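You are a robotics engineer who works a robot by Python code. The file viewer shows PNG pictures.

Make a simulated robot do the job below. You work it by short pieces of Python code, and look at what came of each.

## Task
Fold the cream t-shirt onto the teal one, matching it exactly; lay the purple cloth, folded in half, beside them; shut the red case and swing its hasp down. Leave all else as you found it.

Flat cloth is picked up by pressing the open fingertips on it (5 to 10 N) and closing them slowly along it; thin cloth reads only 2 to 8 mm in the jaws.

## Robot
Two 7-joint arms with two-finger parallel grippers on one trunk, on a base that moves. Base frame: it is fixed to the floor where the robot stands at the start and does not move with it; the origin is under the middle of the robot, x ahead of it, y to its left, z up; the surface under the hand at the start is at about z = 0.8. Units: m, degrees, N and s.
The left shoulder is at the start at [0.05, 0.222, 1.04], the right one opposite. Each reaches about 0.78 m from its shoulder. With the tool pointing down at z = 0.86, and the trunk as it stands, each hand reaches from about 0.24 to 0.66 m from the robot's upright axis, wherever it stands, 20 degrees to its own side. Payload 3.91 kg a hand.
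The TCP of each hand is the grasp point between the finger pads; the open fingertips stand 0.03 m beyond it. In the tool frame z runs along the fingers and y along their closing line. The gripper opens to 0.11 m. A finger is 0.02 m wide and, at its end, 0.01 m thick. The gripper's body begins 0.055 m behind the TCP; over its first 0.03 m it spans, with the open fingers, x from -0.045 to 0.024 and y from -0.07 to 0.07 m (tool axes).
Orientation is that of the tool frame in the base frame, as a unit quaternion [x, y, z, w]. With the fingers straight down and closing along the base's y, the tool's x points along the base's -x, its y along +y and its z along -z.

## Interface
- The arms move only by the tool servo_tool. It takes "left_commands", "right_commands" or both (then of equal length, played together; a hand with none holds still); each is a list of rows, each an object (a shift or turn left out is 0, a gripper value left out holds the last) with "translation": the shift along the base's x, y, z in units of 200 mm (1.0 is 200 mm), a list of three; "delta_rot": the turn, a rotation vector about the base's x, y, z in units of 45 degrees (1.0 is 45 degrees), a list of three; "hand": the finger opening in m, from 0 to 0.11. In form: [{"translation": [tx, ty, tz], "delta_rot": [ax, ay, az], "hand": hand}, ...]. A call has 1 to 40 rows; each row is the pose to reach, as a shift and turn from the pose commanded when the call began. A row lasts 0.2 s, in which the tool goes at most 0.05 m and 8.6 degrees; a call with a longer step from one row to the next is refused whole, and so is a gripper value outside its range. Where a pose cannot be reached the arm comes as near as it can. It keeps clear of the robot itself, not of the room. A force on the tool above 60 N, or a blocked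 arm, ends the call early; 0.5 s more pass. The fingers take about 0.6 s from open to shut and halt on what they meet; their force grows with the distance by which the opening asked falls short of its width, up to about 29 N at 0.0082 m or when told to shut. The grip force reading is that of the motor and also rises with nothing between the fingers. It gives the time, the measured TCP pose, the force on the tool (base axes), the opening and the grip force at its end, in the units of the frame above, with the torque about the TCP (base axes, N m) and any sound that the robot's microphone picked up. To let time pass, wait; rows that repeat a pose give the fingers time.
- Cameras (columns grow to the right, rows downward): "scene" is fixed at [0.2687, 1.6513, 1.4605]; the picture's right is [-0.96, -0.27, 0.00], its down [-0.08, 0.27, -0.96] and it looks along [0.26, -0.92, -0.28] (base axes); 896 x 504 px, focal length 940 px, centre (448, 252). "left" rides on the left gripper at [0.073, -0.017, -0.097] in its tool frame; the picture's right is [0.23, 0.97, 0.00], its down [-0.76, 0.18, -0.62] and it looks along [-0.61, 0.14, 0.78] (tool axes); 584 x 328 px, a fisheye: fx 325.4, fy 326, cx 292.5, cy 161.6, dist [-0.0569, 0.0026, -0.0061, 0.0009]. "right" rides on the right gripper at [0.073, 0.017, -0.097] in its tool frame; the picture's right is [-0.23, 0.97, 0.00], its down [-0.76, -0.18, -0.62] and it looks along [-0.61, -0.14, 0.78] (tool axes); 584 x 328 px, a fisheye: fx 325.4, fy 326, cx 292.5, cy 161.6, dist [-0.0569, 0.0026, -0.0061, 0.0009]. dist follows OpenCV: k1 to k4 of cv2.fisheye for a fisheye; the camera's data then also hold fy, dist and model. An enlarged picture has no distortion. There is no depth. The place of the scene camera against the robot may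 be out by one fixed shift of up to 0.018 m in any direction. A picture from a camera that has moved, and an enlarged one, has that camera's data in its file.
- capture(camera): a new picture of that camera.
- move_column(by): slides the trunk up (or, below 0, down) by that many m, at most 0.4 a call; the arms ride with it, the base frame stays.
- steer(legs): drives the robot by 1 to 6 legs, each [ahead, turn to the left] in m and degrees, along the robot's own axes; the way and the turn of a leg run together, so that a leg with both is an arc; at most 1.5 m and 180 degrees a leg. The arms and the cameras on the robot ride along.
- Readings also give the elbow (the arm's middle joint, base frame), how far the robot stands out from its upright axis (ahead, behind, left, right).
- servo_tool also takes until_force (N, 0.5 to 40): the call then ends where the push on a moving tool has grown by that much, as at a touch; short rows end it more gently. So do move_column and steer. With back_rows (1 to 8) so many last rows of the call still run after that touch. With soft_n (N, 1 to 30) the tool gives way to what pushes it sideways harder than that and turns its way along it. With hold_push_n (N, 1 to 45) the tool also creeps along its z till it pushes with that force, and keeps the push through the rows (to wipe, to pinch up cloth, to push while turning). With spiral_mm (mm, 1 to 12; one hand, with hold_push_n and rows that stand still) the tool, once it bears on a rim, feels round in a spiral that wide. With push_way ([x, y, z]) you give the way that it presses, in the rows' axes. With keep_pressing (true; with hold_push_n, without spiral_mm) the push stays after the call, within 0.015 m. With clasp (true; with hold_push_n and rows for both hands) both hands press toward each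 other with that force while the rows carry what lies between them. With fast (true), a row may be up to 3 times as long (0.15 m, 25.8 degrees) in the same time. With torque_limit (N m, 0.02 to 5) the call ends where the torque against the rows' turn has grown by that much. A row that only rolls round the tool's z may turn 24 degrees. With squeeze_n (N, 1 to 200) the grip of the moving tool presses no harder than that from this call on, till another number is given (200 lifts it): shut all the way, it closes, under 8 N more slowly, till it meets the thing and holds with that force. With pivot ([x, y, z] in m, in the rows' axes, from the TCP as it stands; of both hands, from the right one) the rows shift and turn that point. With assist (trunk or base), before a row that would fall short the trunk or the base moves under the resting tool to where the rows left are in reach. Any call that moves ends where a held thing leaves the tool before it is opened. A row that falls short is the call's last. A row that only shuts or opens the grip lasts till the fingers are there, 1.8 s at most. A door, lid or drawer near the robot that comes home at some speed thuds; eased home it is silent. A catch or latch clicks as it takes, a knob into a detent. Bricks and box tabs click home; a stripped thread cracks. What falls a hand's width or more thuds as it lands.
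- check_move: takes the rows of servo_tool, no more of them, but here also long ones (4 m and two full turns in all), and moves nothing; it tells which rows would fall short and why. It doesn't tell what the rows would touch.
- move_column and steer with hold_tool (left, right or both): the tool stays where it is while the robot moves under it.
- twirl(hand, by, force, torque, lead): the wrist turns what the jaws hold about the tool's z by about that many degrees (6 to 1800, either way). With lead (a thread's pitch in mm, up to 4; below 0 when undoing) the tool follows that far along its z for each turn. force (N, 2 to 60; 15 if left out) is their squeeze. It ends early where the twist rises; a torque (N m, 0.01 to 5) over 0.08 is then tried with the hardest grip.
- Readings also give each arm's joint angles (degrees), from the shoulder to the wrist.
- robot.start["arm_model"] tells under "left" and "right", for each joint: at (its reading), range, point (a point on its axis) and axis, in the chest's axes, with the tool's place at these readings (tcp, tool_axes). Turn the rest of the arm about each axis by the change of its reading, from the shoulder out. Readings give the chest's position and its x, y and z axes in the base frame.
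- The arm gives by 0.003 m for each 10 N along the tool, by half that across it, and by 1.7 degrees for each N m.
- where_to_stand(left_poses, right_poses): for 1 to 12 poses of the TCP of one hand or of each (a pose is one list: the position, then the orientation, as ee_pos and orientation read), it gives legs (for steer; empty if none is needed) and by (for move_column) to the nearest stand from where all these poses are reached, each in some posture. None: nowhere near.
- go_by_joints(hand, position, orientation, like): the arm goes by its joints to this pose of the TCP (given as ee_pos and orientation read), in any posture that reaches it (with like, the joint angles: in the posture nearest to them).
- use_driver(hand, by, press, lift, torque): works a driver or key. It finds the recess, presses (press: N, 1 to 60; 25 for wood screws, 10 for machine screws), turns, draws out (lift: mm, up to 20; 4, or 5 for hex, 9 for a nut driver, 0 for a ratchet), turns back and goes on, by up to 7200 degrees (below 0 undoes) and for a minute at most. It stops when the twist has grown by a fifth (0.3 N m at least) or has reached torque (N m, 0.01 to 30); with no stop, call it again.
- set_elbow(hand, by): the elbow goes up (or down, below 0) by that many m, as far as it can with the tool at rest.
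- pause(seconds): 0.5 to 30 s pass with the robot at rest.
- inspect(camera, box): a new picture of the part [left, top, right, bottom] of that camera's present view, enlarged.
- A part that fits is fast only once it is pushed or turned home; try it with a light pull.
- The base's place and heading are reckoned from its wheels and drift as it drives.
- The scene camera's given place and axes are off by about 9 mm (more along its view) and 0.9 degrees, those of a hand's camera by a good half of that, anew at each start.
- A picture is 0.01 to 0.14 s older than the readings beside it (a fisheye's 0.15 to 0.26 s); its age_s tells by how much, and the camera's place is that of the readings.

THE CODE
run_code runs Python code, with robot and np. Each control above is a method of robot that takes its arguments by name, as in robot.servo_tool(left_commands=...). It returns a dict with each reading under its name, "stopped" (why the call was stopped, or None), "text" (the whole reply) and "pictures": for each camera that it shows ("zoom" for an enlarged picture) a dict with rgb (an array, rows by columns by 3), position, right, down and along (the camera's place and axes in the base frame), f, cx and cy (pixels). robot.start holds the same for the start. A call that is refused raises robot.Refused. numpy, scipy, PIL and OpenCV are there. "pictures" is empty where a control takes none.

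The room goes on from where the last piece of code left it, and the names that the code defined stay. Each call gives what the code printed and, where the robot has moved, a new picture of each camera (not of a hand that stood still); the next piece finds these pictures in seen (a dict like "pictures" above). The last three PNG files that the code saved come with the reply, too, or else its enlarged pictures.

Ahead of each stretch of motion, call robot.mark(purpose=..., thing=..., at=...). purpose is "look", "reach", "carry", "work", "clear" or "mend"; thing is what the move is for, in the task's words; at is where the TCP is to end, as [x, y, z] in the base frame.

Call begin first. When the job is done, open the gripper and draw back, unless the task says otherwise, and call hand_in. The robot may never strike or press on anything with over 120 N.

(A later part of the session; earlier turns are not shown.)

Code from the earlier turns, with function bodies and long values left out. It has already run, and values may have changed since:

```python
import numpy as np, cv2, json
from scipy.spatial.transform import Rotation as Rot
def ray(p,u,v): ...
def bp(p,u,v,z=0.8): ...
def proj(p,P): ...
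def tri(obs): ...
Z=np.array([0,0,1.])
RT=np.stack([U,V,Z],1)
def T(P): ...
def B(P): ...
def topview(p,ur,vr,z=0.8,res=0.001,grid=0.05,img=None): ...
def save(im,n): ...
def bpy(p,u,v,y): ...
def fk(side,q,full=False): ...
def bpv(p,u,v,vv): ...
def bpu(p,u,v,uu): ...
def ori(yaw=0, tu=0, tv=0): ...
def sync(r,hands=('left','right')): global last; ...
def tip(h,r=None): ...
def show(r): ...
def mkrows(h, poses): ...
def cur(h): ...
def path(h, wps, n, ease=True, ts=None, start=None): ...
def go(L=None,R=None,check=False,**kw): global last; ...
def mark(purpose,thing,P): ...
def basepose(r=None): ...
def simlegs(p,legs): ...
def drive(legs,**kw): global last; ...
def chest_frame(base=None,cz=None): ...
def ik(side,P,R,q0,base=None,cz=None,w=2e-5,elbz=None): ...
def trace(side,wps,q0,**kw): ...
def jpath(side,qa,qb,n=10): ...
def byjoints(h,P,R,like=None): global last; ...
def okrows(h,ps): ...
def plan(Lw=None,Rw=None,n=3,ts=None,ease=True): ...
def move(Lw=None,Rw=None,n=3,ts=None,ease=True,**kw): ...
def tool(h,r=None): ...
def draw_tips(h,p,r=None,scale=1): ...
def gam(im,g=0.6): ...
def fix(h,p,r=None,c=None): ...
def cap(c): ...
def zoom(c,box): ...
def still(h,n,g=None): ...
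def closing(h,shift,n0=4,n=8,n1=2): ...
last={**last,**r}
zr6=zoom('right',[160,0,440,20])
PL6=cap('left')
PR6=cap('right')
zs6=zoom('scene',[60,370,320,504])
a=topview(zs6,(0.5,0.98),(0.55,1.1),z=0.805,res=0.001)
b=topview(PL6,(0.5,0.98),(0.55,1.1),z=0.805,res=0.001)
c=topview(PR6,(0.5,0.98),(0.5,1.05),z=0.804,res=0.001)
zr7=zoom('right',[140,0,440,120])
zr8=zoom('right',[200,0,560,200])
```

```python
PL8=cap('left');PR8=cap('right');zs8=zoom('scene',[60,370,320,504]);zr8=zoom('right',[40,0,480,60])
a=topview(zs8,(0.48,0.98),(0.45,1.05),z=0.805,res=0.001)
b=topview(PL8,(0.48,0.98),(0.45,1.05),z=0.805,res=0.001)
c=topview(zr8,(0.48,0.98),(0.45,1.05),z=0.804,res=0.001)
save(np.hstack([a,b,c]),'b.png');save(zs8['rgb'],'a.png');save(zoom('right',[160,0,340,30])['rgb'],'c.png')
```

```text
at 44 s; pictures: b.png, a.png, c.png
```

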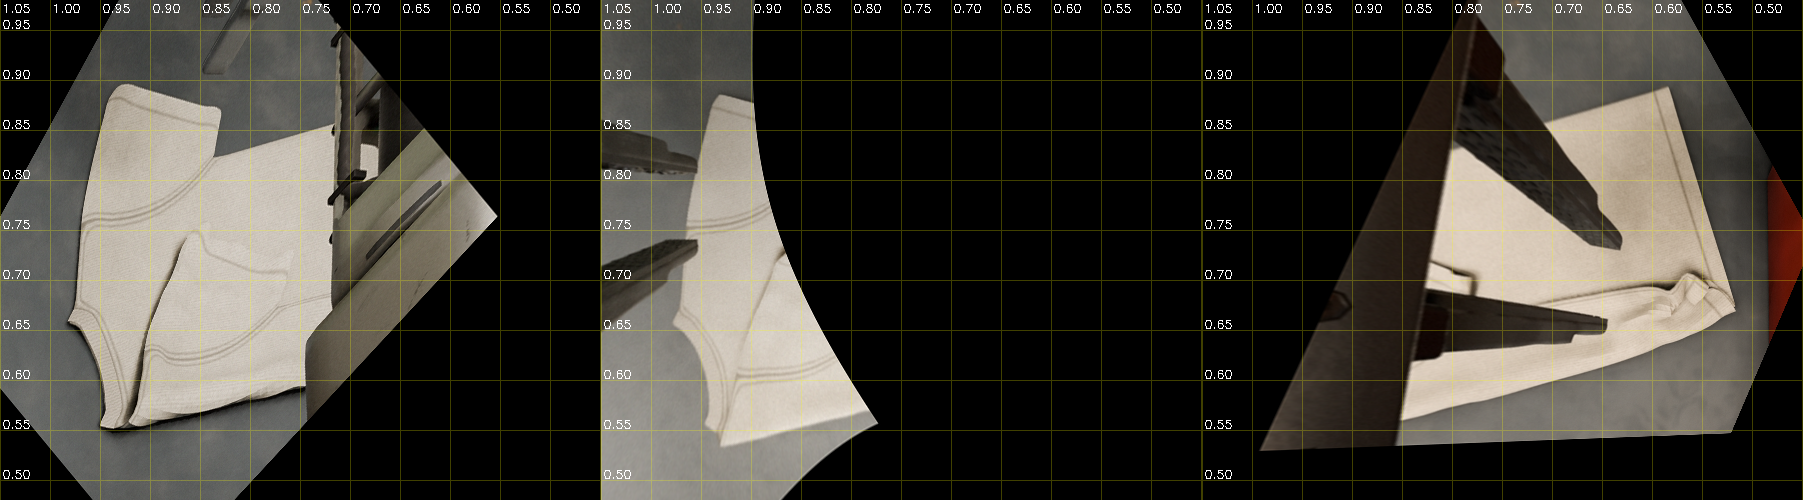

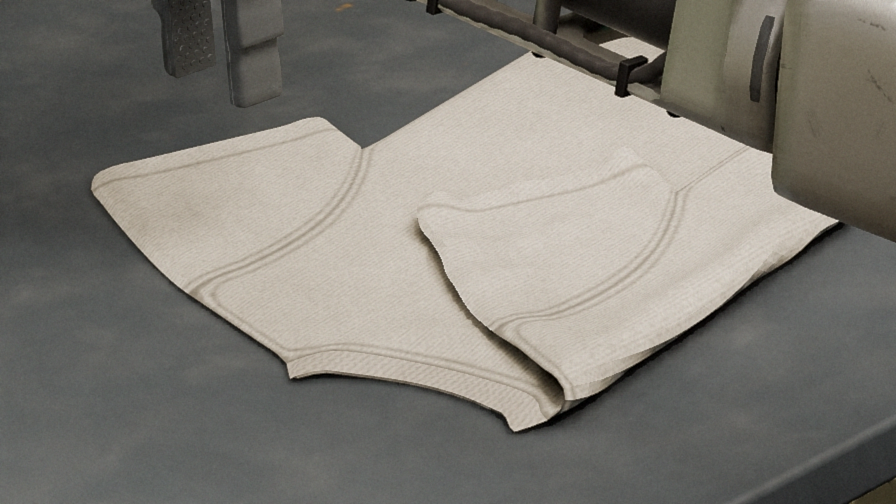

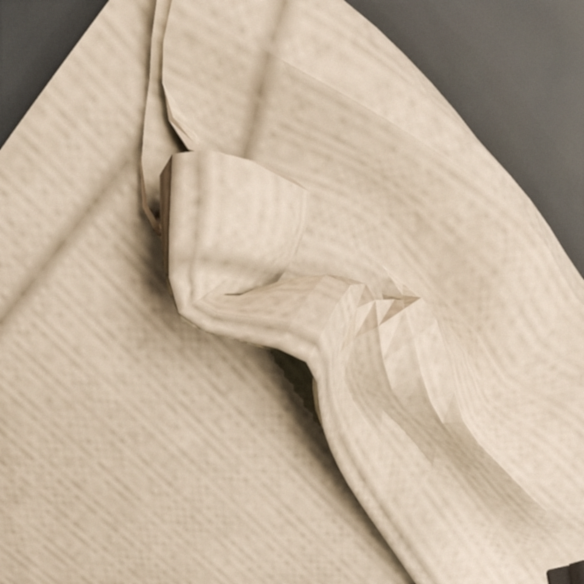

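```python
def setframe(O,phi):
    global SO,PHI,E1,E2
    SO=np.array([O[0],O[1],0.]);PHI=phi;p=np.radians(phi);E1=np.array([np.cos(p),np.sin(p),0]);E2=np.array([-np.sin(p),np.cos(p),0])
def W(a,b,z): return SO+a*E1+b*E2+np.array([0,0,z])
def AB(P): d=np.asarray(P)-SO;return np.array([d@E1,d@E2,d[2]])
def so(yaw,t1=0,t2=0):
    # orientation in shirt frame: fingers lean toward +e1 by t1, +e2 by t2
    return Rot.from_rotvec(Z*np.radians(PHI))*ori(yaw,t1,t2)
def sview(p,ar,br,z=0.805,res=0.001,grid=0.05):
    global RT
    old=RT.copy();q=dict(p)
    q['position']=p['position']-B(SO)
    RT=np.stack([B(E1),B(E2),Z],1)
    try: return topview(q,ar,br,z,res,grid)
    finally: RT=old
setframe((0.731,0.5355),16.8)
mark('reach','cream t-shirt',W(0.232,0.333,0.88))
drive([[0.09,0]])
move([(W(0.232,0.333,0.85),so(90),0.04)],[([0.80,0.62,0.885],ori(0),0.035),(W(0.147,0.018,0.85),so(-90),0.03)])
zl9=zoom('left',[60,0,560,250]);zr9=zoom('right',[60,0,560,250])
save(np.hstack([sview(zl9,(0.05,0.32),(0.22,0.48),0.803,0.0005,0.02),sview(zr9,(0.0,0.27),(-0.08,0.18),0.803,0.0005,0.02)]),'a.png')
```

```text
stopped: None t 44.9 base [0.275  0.7489] 2.6 chest z 1.0393
left tcp [0.8702 0.932  0.9064] tip [0.8702 0.932  0.8764] zdir [ 0.  0. -1.] F [-0.   1.3 -1. ] w 0.0403 gf 0.1 q [99.6, 13.3, -100.5, 41.9, -77.7, 91.5, -64.4] elb [0.6  1.04 1.08]
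right tcp [0.7706 0.6202 0.8994] tip [0.7705 0.6202 0.8694] zdir [-0.01 -0.   -1.  ] F [1.6 0.5 0.5] w 0.0424 gf 0.0 q [104.6, 33.5, -101.8, 87.9, 102.6, -87.1, -24.6] elb [0.59 0.39 1.1 ]
stands out: [0.66, 0.29, 0.34, 0.44]
every row is in reach
stopped: None t 50.9 base [0.2754 0.7488] 2.6 chest z 1.0402
left tcp [0.8575 0.9215 0.8805] tip [0.8576 0.9216 0.8505] zdir [ 0.  0. -1.] F [ 0.3 -0.5  2.2] w 0.0403 gf 0.1 q [98.1, 16.1, -101.6, 50.5, -78.2, 87.8, -42.5] elb [0.6  1.05 1.08]
right tcp [0.8665 0.595  0.8804] tip [0.8666 0.5949 0.8504] zdir [ 0. -0. -1.] F [ 1.8 -0.1  0.2] w 0.0304 gf 0.0 q [102.8, 21.5, -111.0, 55.9, 108.8, -83.6, 107.2] elb [0.62 0.45 1.1 ]
left joints allow a turn about the tool's z of: [130.0, -220.0] | right joints allow a turn about the tool's z of: [70.0, -280.0]
at 51 s; pictures: scene, right, left, a.png
```

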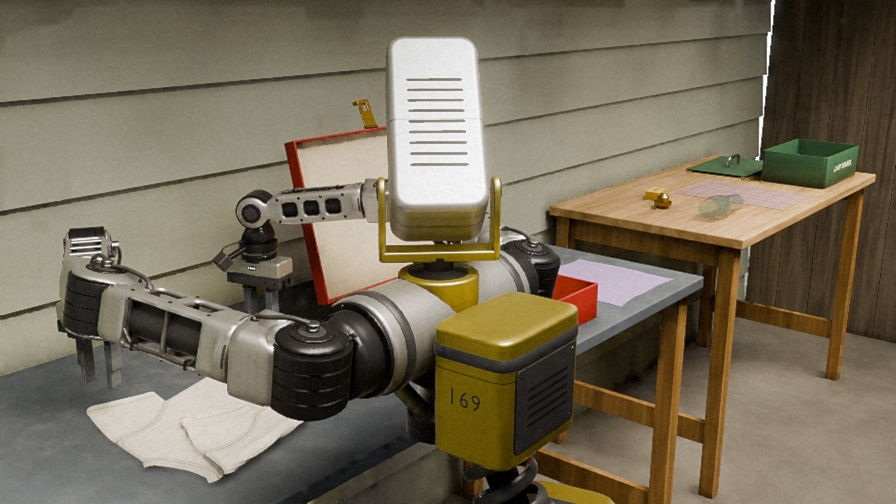

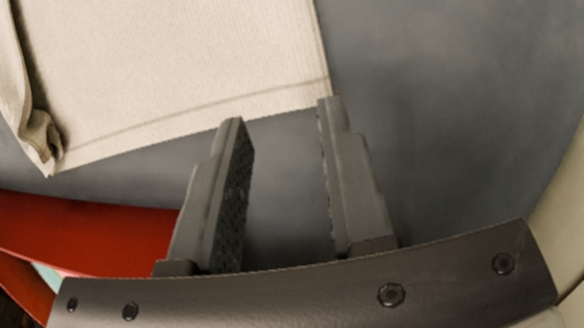

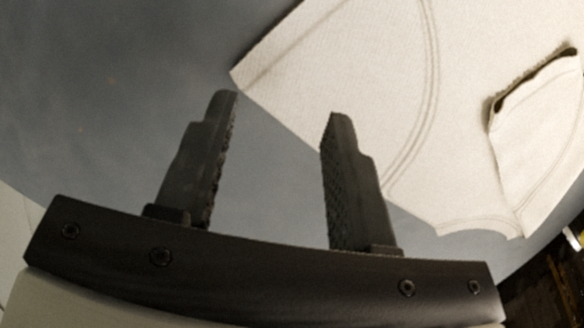

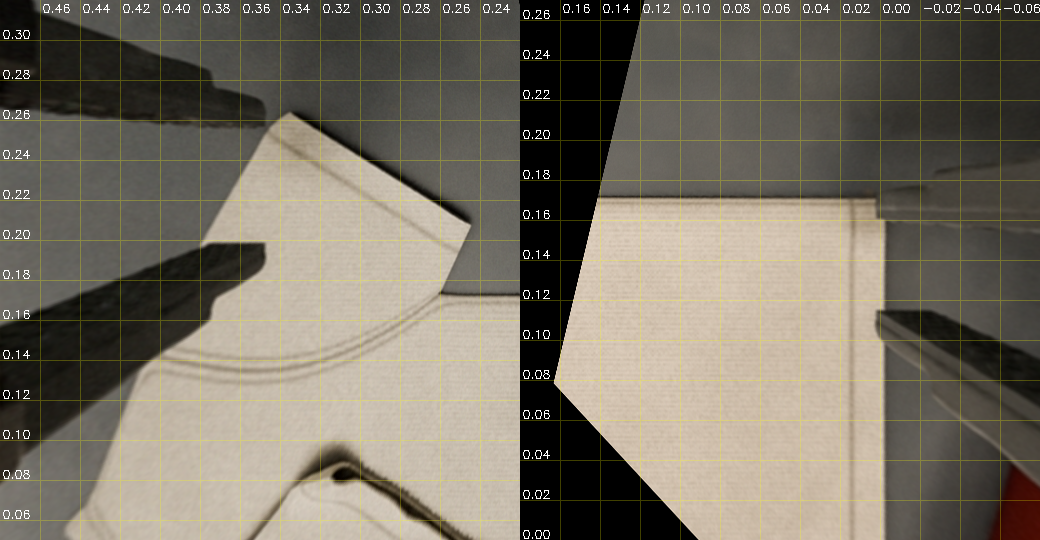

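```python
mark('reach','cream t-shirt',W(0.233,0.334,0.832))
move([(W(0.233,0.334,0.807),so(90),None)],[(W(0.150,0.012,0.807),so(-90),None)],n=5)
def closing(h,shift,n0=5,n=6,n1=3,wl=0.009):
    P,R,_=cur(h);w=last[h+'_grip_width'];o=[(P,R,None)]*n0
    for i in range(1,n+1):
        g=w+(wl-w)*i/n;o.append((P+np.array(shift)*(w-g)/(w-0.003),R,g))
    return o+[(P+np.array(shift),R,0.0)]*n1
mark('work','cream t-shirt',W(0.215,0.334,0.832))
r=go(closing('left',-0.018*E1),closing('right',-0.013*E1),hold_push_n=7,push_way=[0,0,-1])
print(AB(tip('left')),AB(tip('right')))
save(gam(zoom('left',[170,20,400,220])['rgb'],0.8),'a.png');save(gam(zoom('right',[170,20,400,220])['rgb'],0.9),'b.png')
```

```text
every row is in reach
stopped: None t 52.3 base [0.2754 0.7488] 2.6 chest z 1.0394
left tcp [0.8577 0.9229 0.8369] tip [0.8578 0.923  0.8069] zdir [ 0.  0. -1.] F [-0.   0.1  0.3] w 0.0403 gf 0.0 q [94.1, 16.3, -102.7, 50.8, -79.8, 83.5, -42.5] elb [0.6  1.05 1.06]
right tcp [0.8712 0.5905 0.8373] tip [0.8713 0.5904 0.8073] zdir [ 0. -0. -1.] F [1.8 1.  1.4] w 0.0304 gf 0.0 q [99.3, 20.8, -114.0, 54.3, 109.2, -78.6, 105.7] elb [0.62 0.45 1.08]
left joints allow a turn about the tool's z of: [130.0, -220.0] | right joints allow a turn about the tool's z of: [70.0, -280.0]
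stopped: None t 55.2 base [0.2754 0.7488] 2.6 chest z 1.0395
left tcp [0.8411 0.9173 0.8325] tip [0.8414 0.9174 0.8025] zdir [ 0.01  0.   -1.  ] F [2.8 0.4 7.5] w 0.004 gf 19.3 q [94.4, 19.3, -103.0, 58.8, -80.8, 82.1, -37.8] elb [0.6  1.07 1.06]
right tcp [0.8595 0.5868 0.8326] tip [0.8596 0.5871 0.8026] zdir [ 0.    0.01 -1.  ] F [3.  0.7 6.1] w 0.0044 gf 19.9 q [99.6, 23.8, -113.9, 59.7, 108.2, -77.3, 108.1] elb [0.62 0.44 1.08]
left joints allow a turn about the tool's z of: [130.0, -210.0] | right joints allow a turn about the tool's z of: [70.0, -280.0]
[0.2161 0.3337 0.8025] [0.138  0.0122 0.8026]
at 55 s; pictures: scene, right, left, a.png, b.png
```

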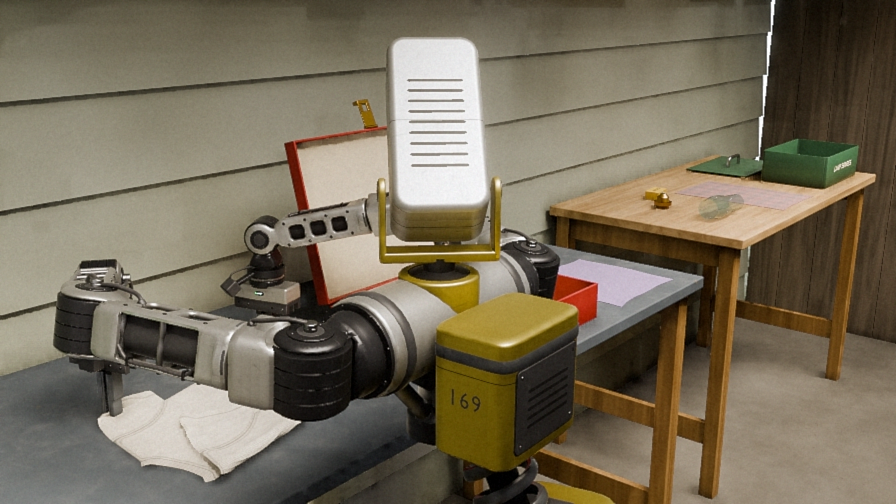

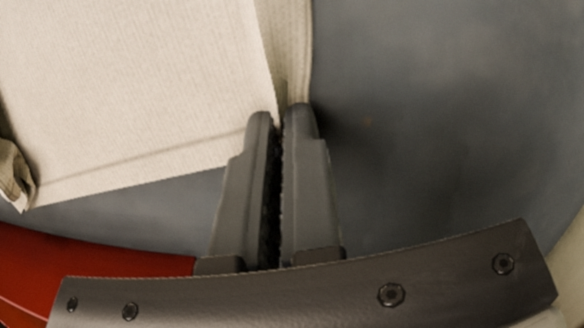

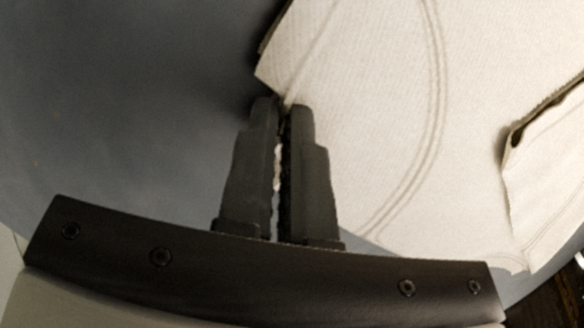

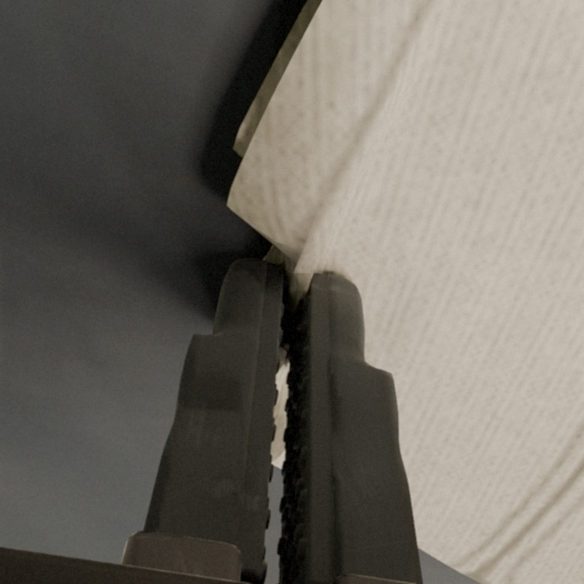

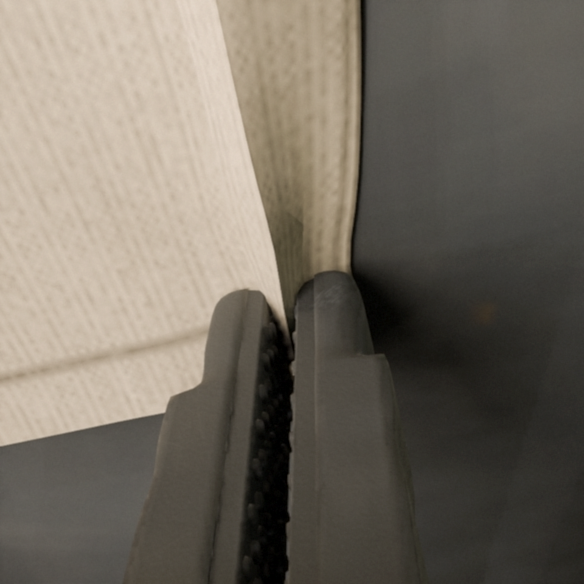

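```python
sync(last)
Lw=[];Rw=[];N=8
for i in range(1,N+1):
    f=i/N;th=np.pi*f
    a0,a1=0.2155,-0.006;c=(a0+a1)/2;rho=(a0-a1)/2
    Lw.append((W(c+rho*np.cos(th),0.334,0.808+0.013*f+0.88*rho*np.sin(th)),so(90,20*f),None))
    a0,a1=0.1375,0.072;c=(a0+a1)/2;rho=(a0-a1)/2
    Rw.append((W(c+rho*np.cos(th),0.012,0.807+0.007*f+0.95*rho*np.sin(th)),so(-90,20*f,-7*f),None))
mark('work','cream t-shirt',W(-0.016,0.334,0.85))
move(Lw,Rw,n=16,ts=list(range(1,N+1)))
print(AB(tip('left')),AB(tip('right')))
zs10=zoom('scene',[70,370,330,504]);save(zs10['rgb'],'a.png')
zl10=zoom('left',[0,0,500,250]);zr10=zoom('right',[100,0,584,250])
save(np.hstack([sview(p,(-0.14,0.2),(-0.05,0.5),0.806,0.001,0.02) for p in (zs10,zl10,zr10)]),'b.png')
save(zoom('right',[170,10,470,210])['rgb'],'c.png')
```

```text
every row is in reach
stopped: None t 58.9 base [0.2754 0.7488] 2.6 chest z 1.0394
left tcp [0.618  0.8508 0.8463] tip [0.6276 0.8535 0.818 ] zdir [ 0.32  0.09 -0.94] F [ 0.4 -0.5  1.5] w 0.0036 gf 19.1 q [106.2, 28.1, -108.4, 130.5, -103.8, 81.1, 27.9] elb [0.57 1.11 1.11]
right tcp [0.7847 0.5683 0.8385] tip [0.7954 0.5676 0.8105] zdir [ 0.36 -0.02 -0.93] F [1.3 0.6 1.9] w 0.0044 gf 20.7 q [110.8, 43.2, -121.6, 105.7, 79.5, -61.9, 141.3] elb [0.56 0.35 1.11]
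left joints allow a turn about the tool's z of: [200.0, -150.0] | right joints allow a turn about the tool's z of: [30.0, -310.0]
[-0.007   0.3343  0.818 ] [0.0709 0.0121 0.8105]
at 59 s; pictures: scene, right, left, a.png, b.png, c.png
```

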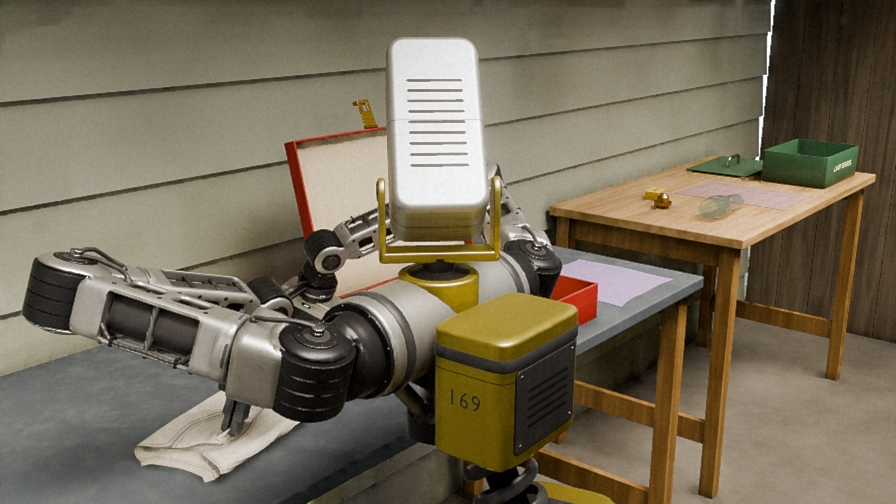

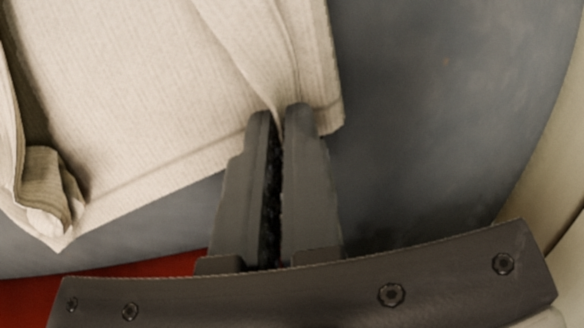

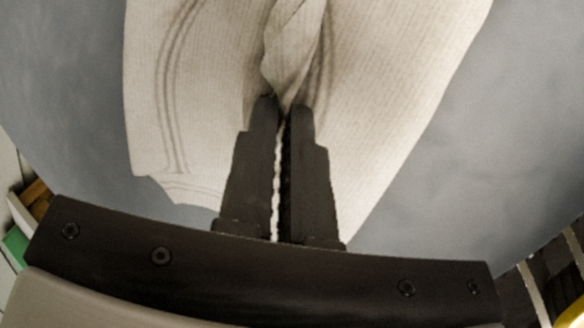

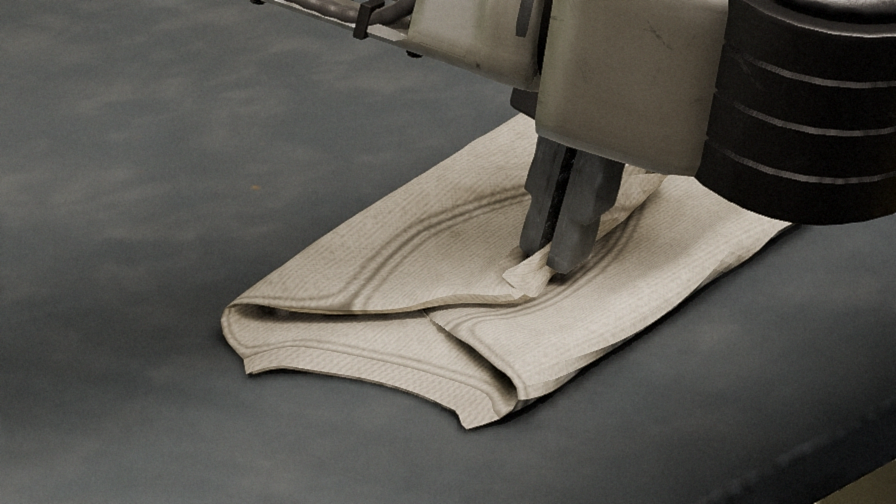

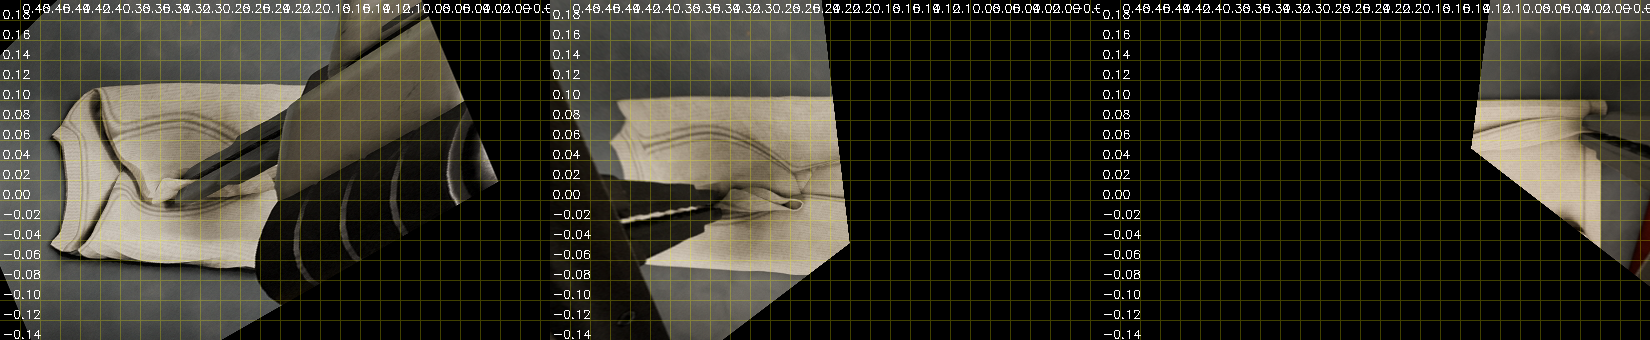

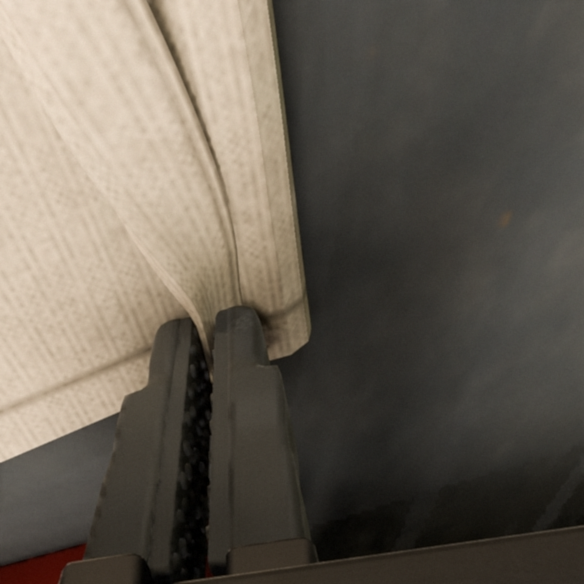

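```python
sync(last)
mark('clear','cream t-shirt',W(-0.07,0.334,0.92))
move([(W(-0.022,0.334,0.825),so(90,10),0.036),(W(-0.05,0.334,0.823),so(90,0),None),(W(-0.082,0.334,0.826),so(90,0),None),(W(-0.075,0.32,0.90),so(90,0),None)],
     [(W(0.056,0.012,0.816),so(-90,10,-7),0.032),(W(0.032,0.012,0.815),so(-90,2,-5),None),(W(0.008,0.012,0.818),so(-90,0,-3),None),(W(0.01,0.03,0.89),so(-90,0,0),None)],n=16,ts=[1.3,2.3,3.3,4.8])
zs10=zoom('scene',[70,370,330,504]);save(zs10['rgb'],'a.png')
zl10=zoom('left',[0,0,460,200]);zr10=zoom('right',[80,0,520,100])
save(np.vstack([sview(p,(-0.14,0.16),(-0.05,0.5),0.807,0.0008,0.05) for p in (zs10,zl10,zr10)]),'b.png')
save(zr10['rgb'],'c.png')
```

```text
every row is in reach
stopped: None t 62.5 base [0.2754 0.7488] 2.6 chest z 1.0393
left tcp [0.5667 0.8201 0.9297] tip [0.5668 0.8204 0.8997] zdir [ 0.    0.01 -1.  ] F [ 1.9 -0.1 -0.8] w 0.0365 gf 0.0 q [111.4, 27.8, -93.1, 124.8, -70.6, 85.5, 19.4] elb [0.56 1.11 1.14]
right tcp [0.7323 0.567  0.9204] tip [0.7324 0.567  0.8904] zdir [ 0. -0. -1.] F [ 1.3  0.9 -0.2] w 0.0319 gf 0.1 q [118.9, 43.6, -115.1, 100.7, 109.2, -82.4, 126.8] elb [0.55 0.35 1.14]
left joints allow a turn about the tool's z of: [190.0, -210.0] | right joints allow a turn about the tool's z of: [50.0, -300.0]
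at 63 s; pictures: scene, right, left, a.png, b.png, c.png
```

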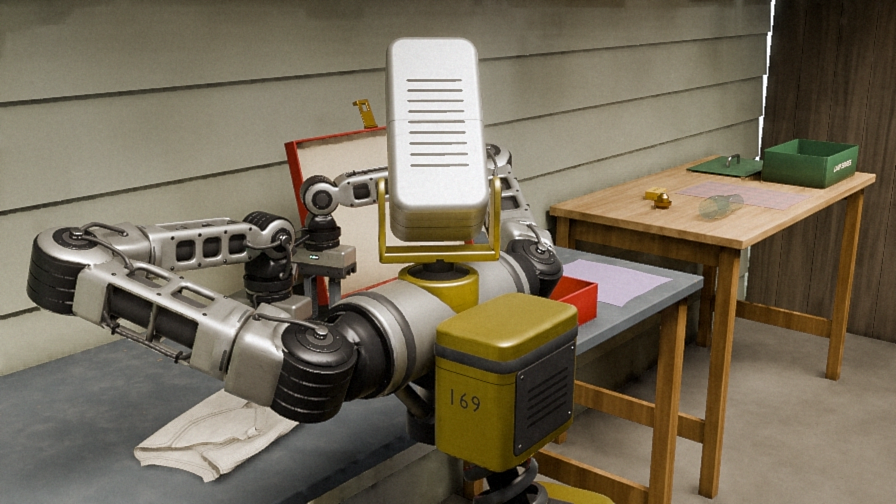

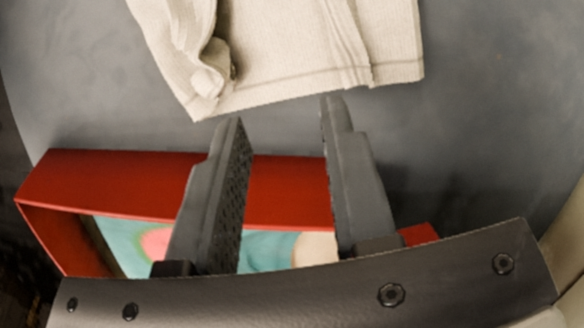

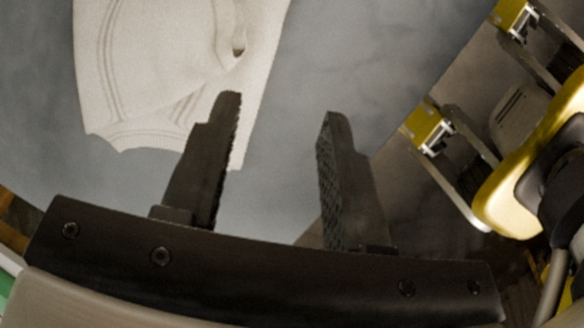

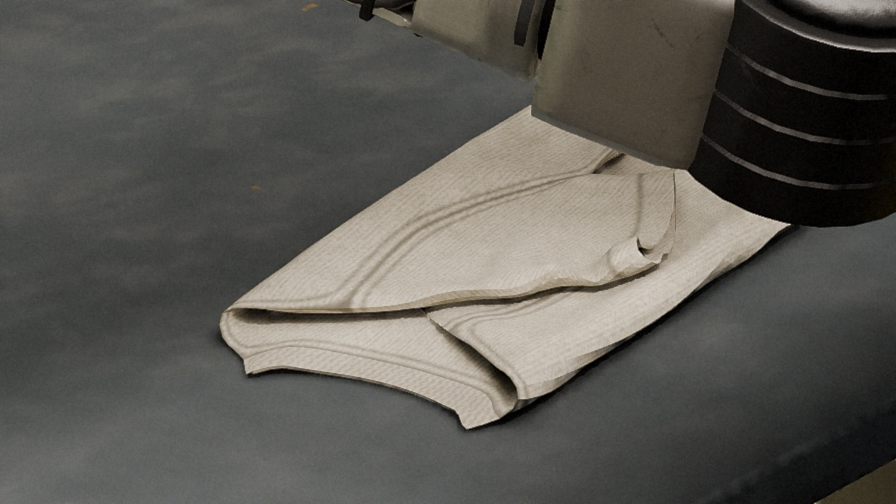

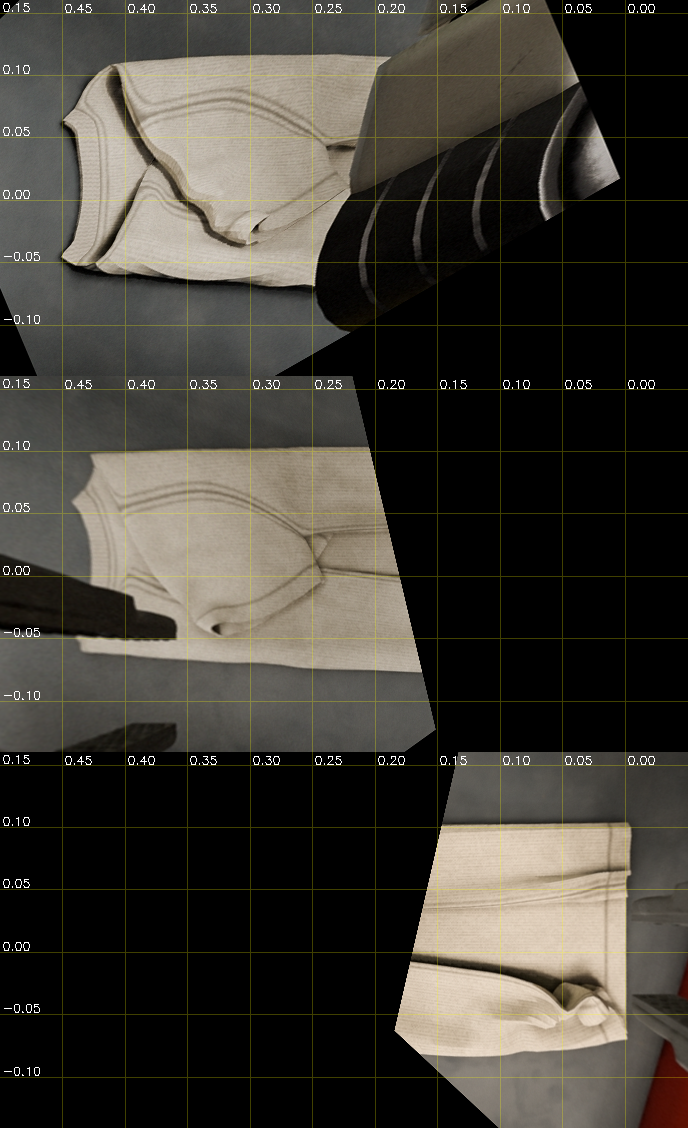

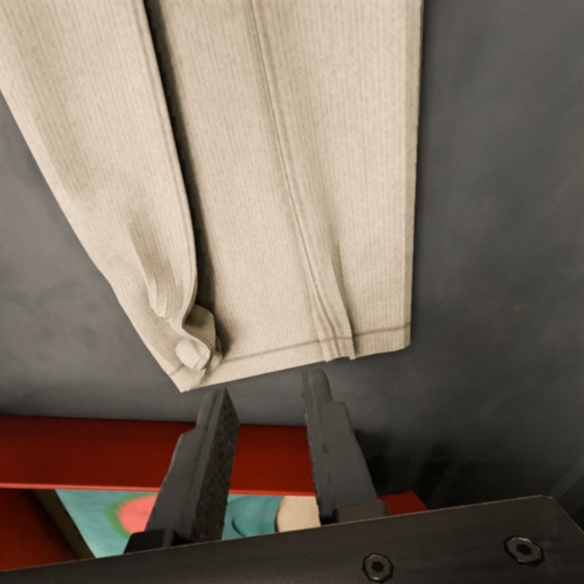

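```python
def chk(Lw,Rw):
    a={}
    if Lw: a['left_commands']=mkrows('left',Lw)
    if Rw: a['right_commands']=mkrows('right',Rw)
    t=robot.check_move(**a)['text'];print(t[:900]);return t
for lean in (0,5,10):
  for bb in (0.2,0.39):
    print('lean',lean,'b',bb)
    Lw=[(W(0.05,0.36,0.9),so(135,0),0.04),(W(0.08,bb,0.88),so(180,-lean),0.04),(W(0.08,bb,0.82),so(180,-lean),0.04)]
    Rw=[(W(-0.03,0.08,0.9),so(-45,0),0.04),(W(-0.05,bb,0.88),so(0,lean),0.04),(W(-0.05,bb,0.82),so(0,lean),0.04)]
    chk(Lw,Rw)
```

```text
lean 0 b 0.2
every row is in reach
lean 0 b 0.39
every row is in reach
lean 5 b 0.2
every row is in reach
lean 5 b 0.39
every row is in reach
lean 10 b 0.2
every row is in reach
lean 10 b 0.39
every row is in reach
at 63 s; pictures: scene
```

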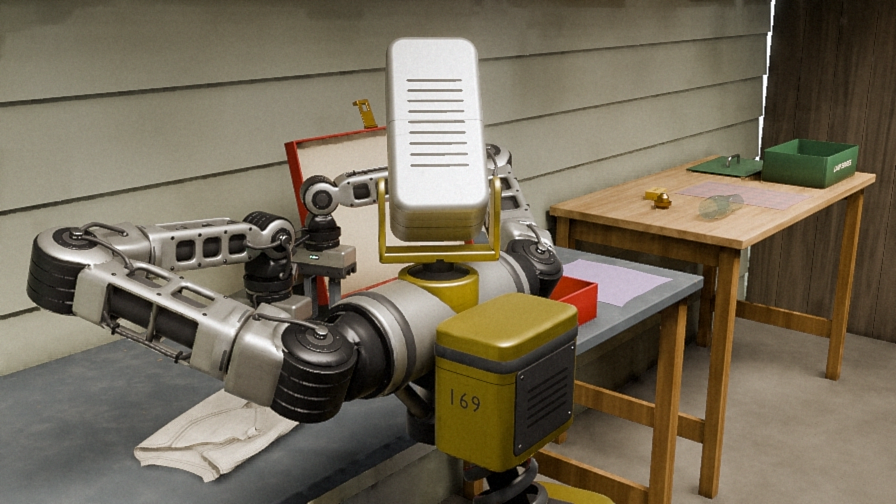

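```python
for sp in (0.12,0.11,0.09):
    print('spacing',sp)
    Lw=[(W(0.05,0.36,0.9),so(135,0),0.04),(W(0.08,0.25,0.88),so(180,0),0.04),(W(0.015+sp/2,0.25,0.82),so(180,0),0.04)]
    Rw=[(W(-0.03,0.08,0.9),so(-45,0),0.04),(W(-0.05,0.25,0.88),so(0,0),0.04),(W(0.015-sp/2,0.25,0.82),so(0,0),0.04)]
    chk(Lw,Rw)
for bb in (0.14,0.11,0.08,0.05,0.02):
    print('b',bb)
    Lw=[(W(0.05,0.36,0.9),so(135,0),0.04),(W(0.08,0.2,0.88),so(180,0),0.04),(W(0.08,bb,0.805),so(180,0),0.04)]
    Rw=[(W(-0.03,0.08,0.9),so(-45,0),0.04),(W(-0.05,0.08,0.88),so(0,0),0.04),(W(-0.05,bb,0.805),so(0,0),0.04)]
    chk(Lw,Rw)
for bb in (0.45,0.5,0.53):
    print('b',bb)
    Lw=[(W(0.05,0.36,0.9),so(135,0),0.04),(W(0.08,0.3,0.88),so(180,0),0.04),(W(0.08,bb,0.81),so(180,0),0.04)]
    Rw=[(W(-0.03,0.08,0.9),so(-45,0),0.04),(W(-0.05,0.3,0.88),so(0,0),0.04),(W(-0.05,bb,0.81),so(0,0),0.04)]
    chk(Lw,Rw)
```

```text
spacing 0.12
every row is in reach
spacing 0.11
every row is in reach
spacing 0.09
every row is in reach
b 0.14
every row is in reach
b 0.11
every row is in reach
b 0.08
left hand would fall short: row 3 (row 3: joint 2 at its end (1 is at the shoulder); short by 0.008 m and 0.0 degrees; no clear posture reaches the last pose from here; it does with the base 0.1 m ahead and 0.0 to the left and the trunk moved by 0.15; it does with the tool turned by [-15.0, 2.0, 0.0] degrees about the base axes; with assist the robot looks for a place from which the rows are in reach)
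b 0.05
left hand would fall short: row 3 (row 3: joint 2 at its end (1 is at the shoulder); short by 0.04 m and 0.0 degrees; no clear posture reaches the last pose from here; it does with the base 0.2 m ahead and 0.0 to the left; it does with the tool turned by [-30.0, 4.0, 0.0] degrees about the base axes; with assist the robot looks for a place from which the rows are in reach)
b 0.02
left hand would fall short: row 3 (row 3: joint 2 at its end (1 is at the shoulder); short by 0.072 m and 0.0 degrees; no clear posture reaches the last pose from here; it does with the base 0.2 m ahead and 0.0 to the left; with assist the robot looks for a place from which the rows are in reach)
b 0.45
every row is in reach
b 0.5
right hand would fall short: row 3 (row 3: joint 2 at its end (1 is at the shoulder); short by 0.038 m and 0.0 degrees; no clear posture reaches the last pose from here; with assist the robot looks for a place from which the rows are in reach)
b 0.53
right hand would fall short: row 3 (row 3: joint 2 at its end (1 is at the shoulder); short by 0.069 m and 0.0 degrees; no clear posture reaches the last pose from here; with assist the robot looks for a place from which the rows are in reach)
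at 63 s; pictures: scene
```

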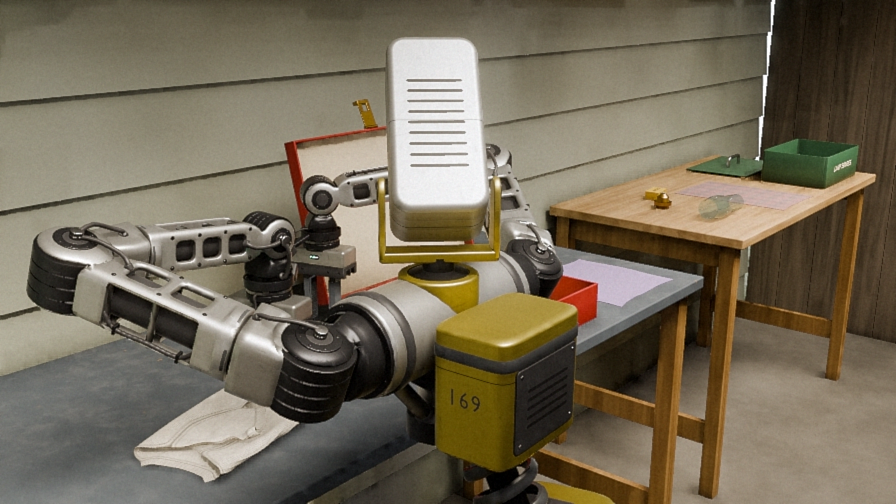

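```python
def before(P,R,legs):
    b0=basepose();b1=simlegs(b0,legs);d=Rot.from_rotvec(Z*np.radians(b0[2]-b1[2]))
    return d.apply(np.array(P)-[b1[0],b1[1],0])+[b0[0],b0[1],0],d*R
legs=[[0.03,-15]]
PLh,RLh=before(W(0.083,0.035,0.875),so(180,-4),legs);PRh,RRh=before(W(-0.06,0.035,0.875),so(0,4),legs)
print(AB(PLh),AB(PRh))
sync(last)
mark('reach','cream t-shirt',W(0.083,0.035,0.905))
move([(W(0.075,0.29,0.90),so(150,-3),None),(PLh,RLh,0.036)],[(W(-0.04,0.09,0.89),so(-35,3),None),(PRh,RRh,0.036)],ts=[1.3,2])
drive(legs)
print(AB(tip('left')),AB(tip('right')))
zl11=zoom('left',[100,0,480,200]);zr11=zoom('right',[100,0,480,200])
save(np.hstack([sview(p,(-0.12,0.14),(-0.06,0.2),0.806,0.0005,0.02) for p in (zl11,zr11)]),'b.png')
```

```text
[0.1156 0.1671 0.875 ] [-0.0225  0.1301  0.875 ]
every row is in reach
stopped: None t 67.4 base [0.2754 0.7488] 2.7 chest z 1.0393
left tcp [0.7956 0.73   0.9047] tip [0.7937 0.7289 0.8748] zdir [-0.06 -0.04 -1.  ] F [0.9 0.7 0.4] w 0.0365 gf 0.1 q [103.5, -5.2, -105.3, 48.6, -65.0, 87.6, 80.3] elb [0.6  0.94 1.1 ]
right tcp [0.6699 0.6521 0.904 ] tip [0.6715 0.6533 0.8741] zdir [ 0.05  0.04 -1.  ] F [ 0.7 -0.3  1.2] w 0.035 gf 0.0 q [112.9, 38.1, -105.7, 114.9, 103.3, -78.7, 44.5] elb [0.57 0.37 1.13]
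left joints allow a turn about the tool's z of: [250.0, -100.0] | right joints allow a turn about the tool's z of: [130.0, -220.0]
stopped: None t 68.9 base [0.3028 0.7466] -11.6 chest z 1.0393
left tcp [0.8029 0.5961 0.9042] tip [0.8009 0.5955 0.8743] zdir [-0.07 -0.02 -1.  ] F [1.7 0.  1.1] w 0.0365 gf 0.1 q [103.5, -5.0, -105.3, 49.0, -65.1, 87.5, 80.3] elb [0.67 0.85 1.1 ]
right tcp [0.6621 0.5524 0.9042] tip [0.664  0.553  0.8743] zdir [ 0.06  0.02 -1.  ] F [ 1.5 -0.7  0.8] w 0.035 gf 0.1 q [112.9, 38.0, -105.7, 114.9, 103.3, -78.8, 45.2] elb [0.5  0.31 1.13]
stands out: [0.61, 0.29, 0.29, 0.46]
[0.0842 0.0372 0.8743] [-0.0591  0.0362  0.8743]
at 69 s; pictures: scene, right, left, b.png
```

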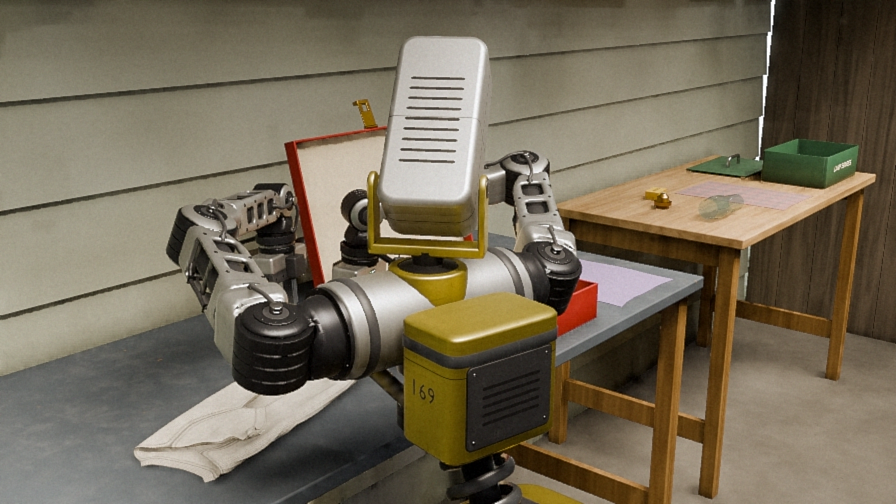

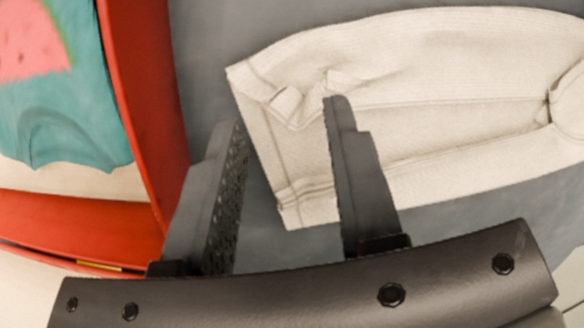

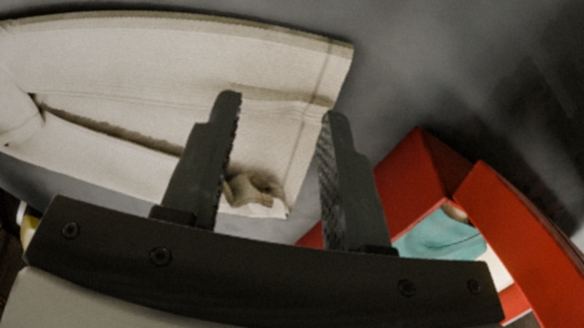

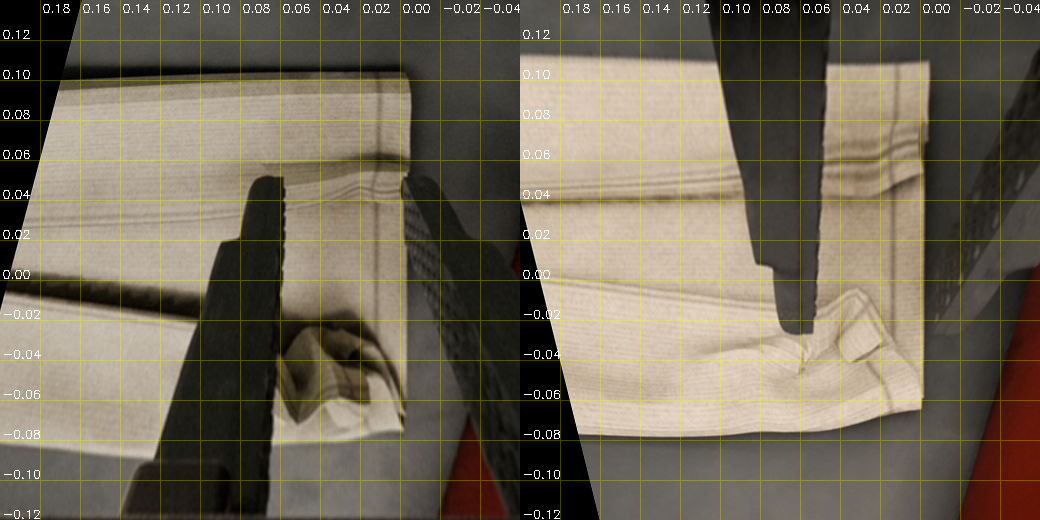

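```python
mark('reach','cream t-shirt',W(0.085,0.022,0.835))
move([(W(0.085,0.022,0.811),so(180,-3),None)],[(W(-0.053,0.024,0.812),so(0,3,2),None)],n=6)
mark('work','cream t-shirt',W(0.085,0.038,0.835))
r=go(closing('left',0.015*E2,n0=7,wl=0.012),closing('right',0.015*E2,n0=7,wl=0.012),hold_push_n=8,push_way=[0,0,-1])
print(AB(tip('left')),AB(tip('right')))
save(gam(zoom('left',[170,20,400,220])['rgb'],0.7),'a.png');save(gam(zoom('right',[170,20,400,220])['rgb'],0.9),'b.png')
```

```text
every row is in reach
stopped: None t 70.5 base [0.3029 0.7466] -11.7 chest z 1.0393
left tcp [0.8072 0.5812 0.8413] tip [0.8057 0.5807 0.8113] zdir [-0.05 -0.02 -1.  ] F [ 2.8 -0.6  0.7] w 0.0365 gf 0.2 q [96.6, -9.0, -108.2, 44.0, -68.4, 82.2, 79.1] elb [0.67 0.83 1.07]
right tcp [0.6721 0.5417 0.8418] tip [0.6732 0.5431 0.8119] zdir [ 0.04  0.05 -1.  ] F [2.5 0.6 1.9] w 0.035 gf 0.1 q [104.8, 38.7, -109.2, 112.5, 96.7, -73.2, 42.1] elb [0.5 0.3 1.1]
left joints allow a turn about the tool's z of: [250.0, -100.0] | right joints allow a turn about the tool's z of: [130.0, -210.0]
stopped: None t 73.9 base [0.3029 0.7466] -11.7 chest z 1.0393
left tcp [0.8023 0.5948 0.8352] tip [0.8009 0.594  0.8052] zdir [-0.05 -0.02 -1.  ] F [ 0.8 -1.   6.7] w 0.0047 gf 28.9 q [97.2, -4.8, -108.5, 51.5, -69.1, 79.8, 81.6] elb [0.68 0.85 1.07]
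right tcp [0.6683 0.5553 0.8344] tip [0.6697 0.5568 0.8045] zdir [ 0.05  0.05 -1.  ] F [ 2.5 -2.6  8.8] w 0.004 gf 28.5 q [103.7, 36.9, -109.1, 113.4, 94.9, -72.2, 45.6] elb [0.51 0.31 1.09]
left joints allow a turn about the tool's z of: [250.0, -90.0] | right joints allow a turn about the tool's z of: [140.0, -210.0]
[0.0838 0.0358 0.8052] [-0.0525  0.0381  0.8045]
at 74 s; pictures: scene, right, left, a.png, b.png
```

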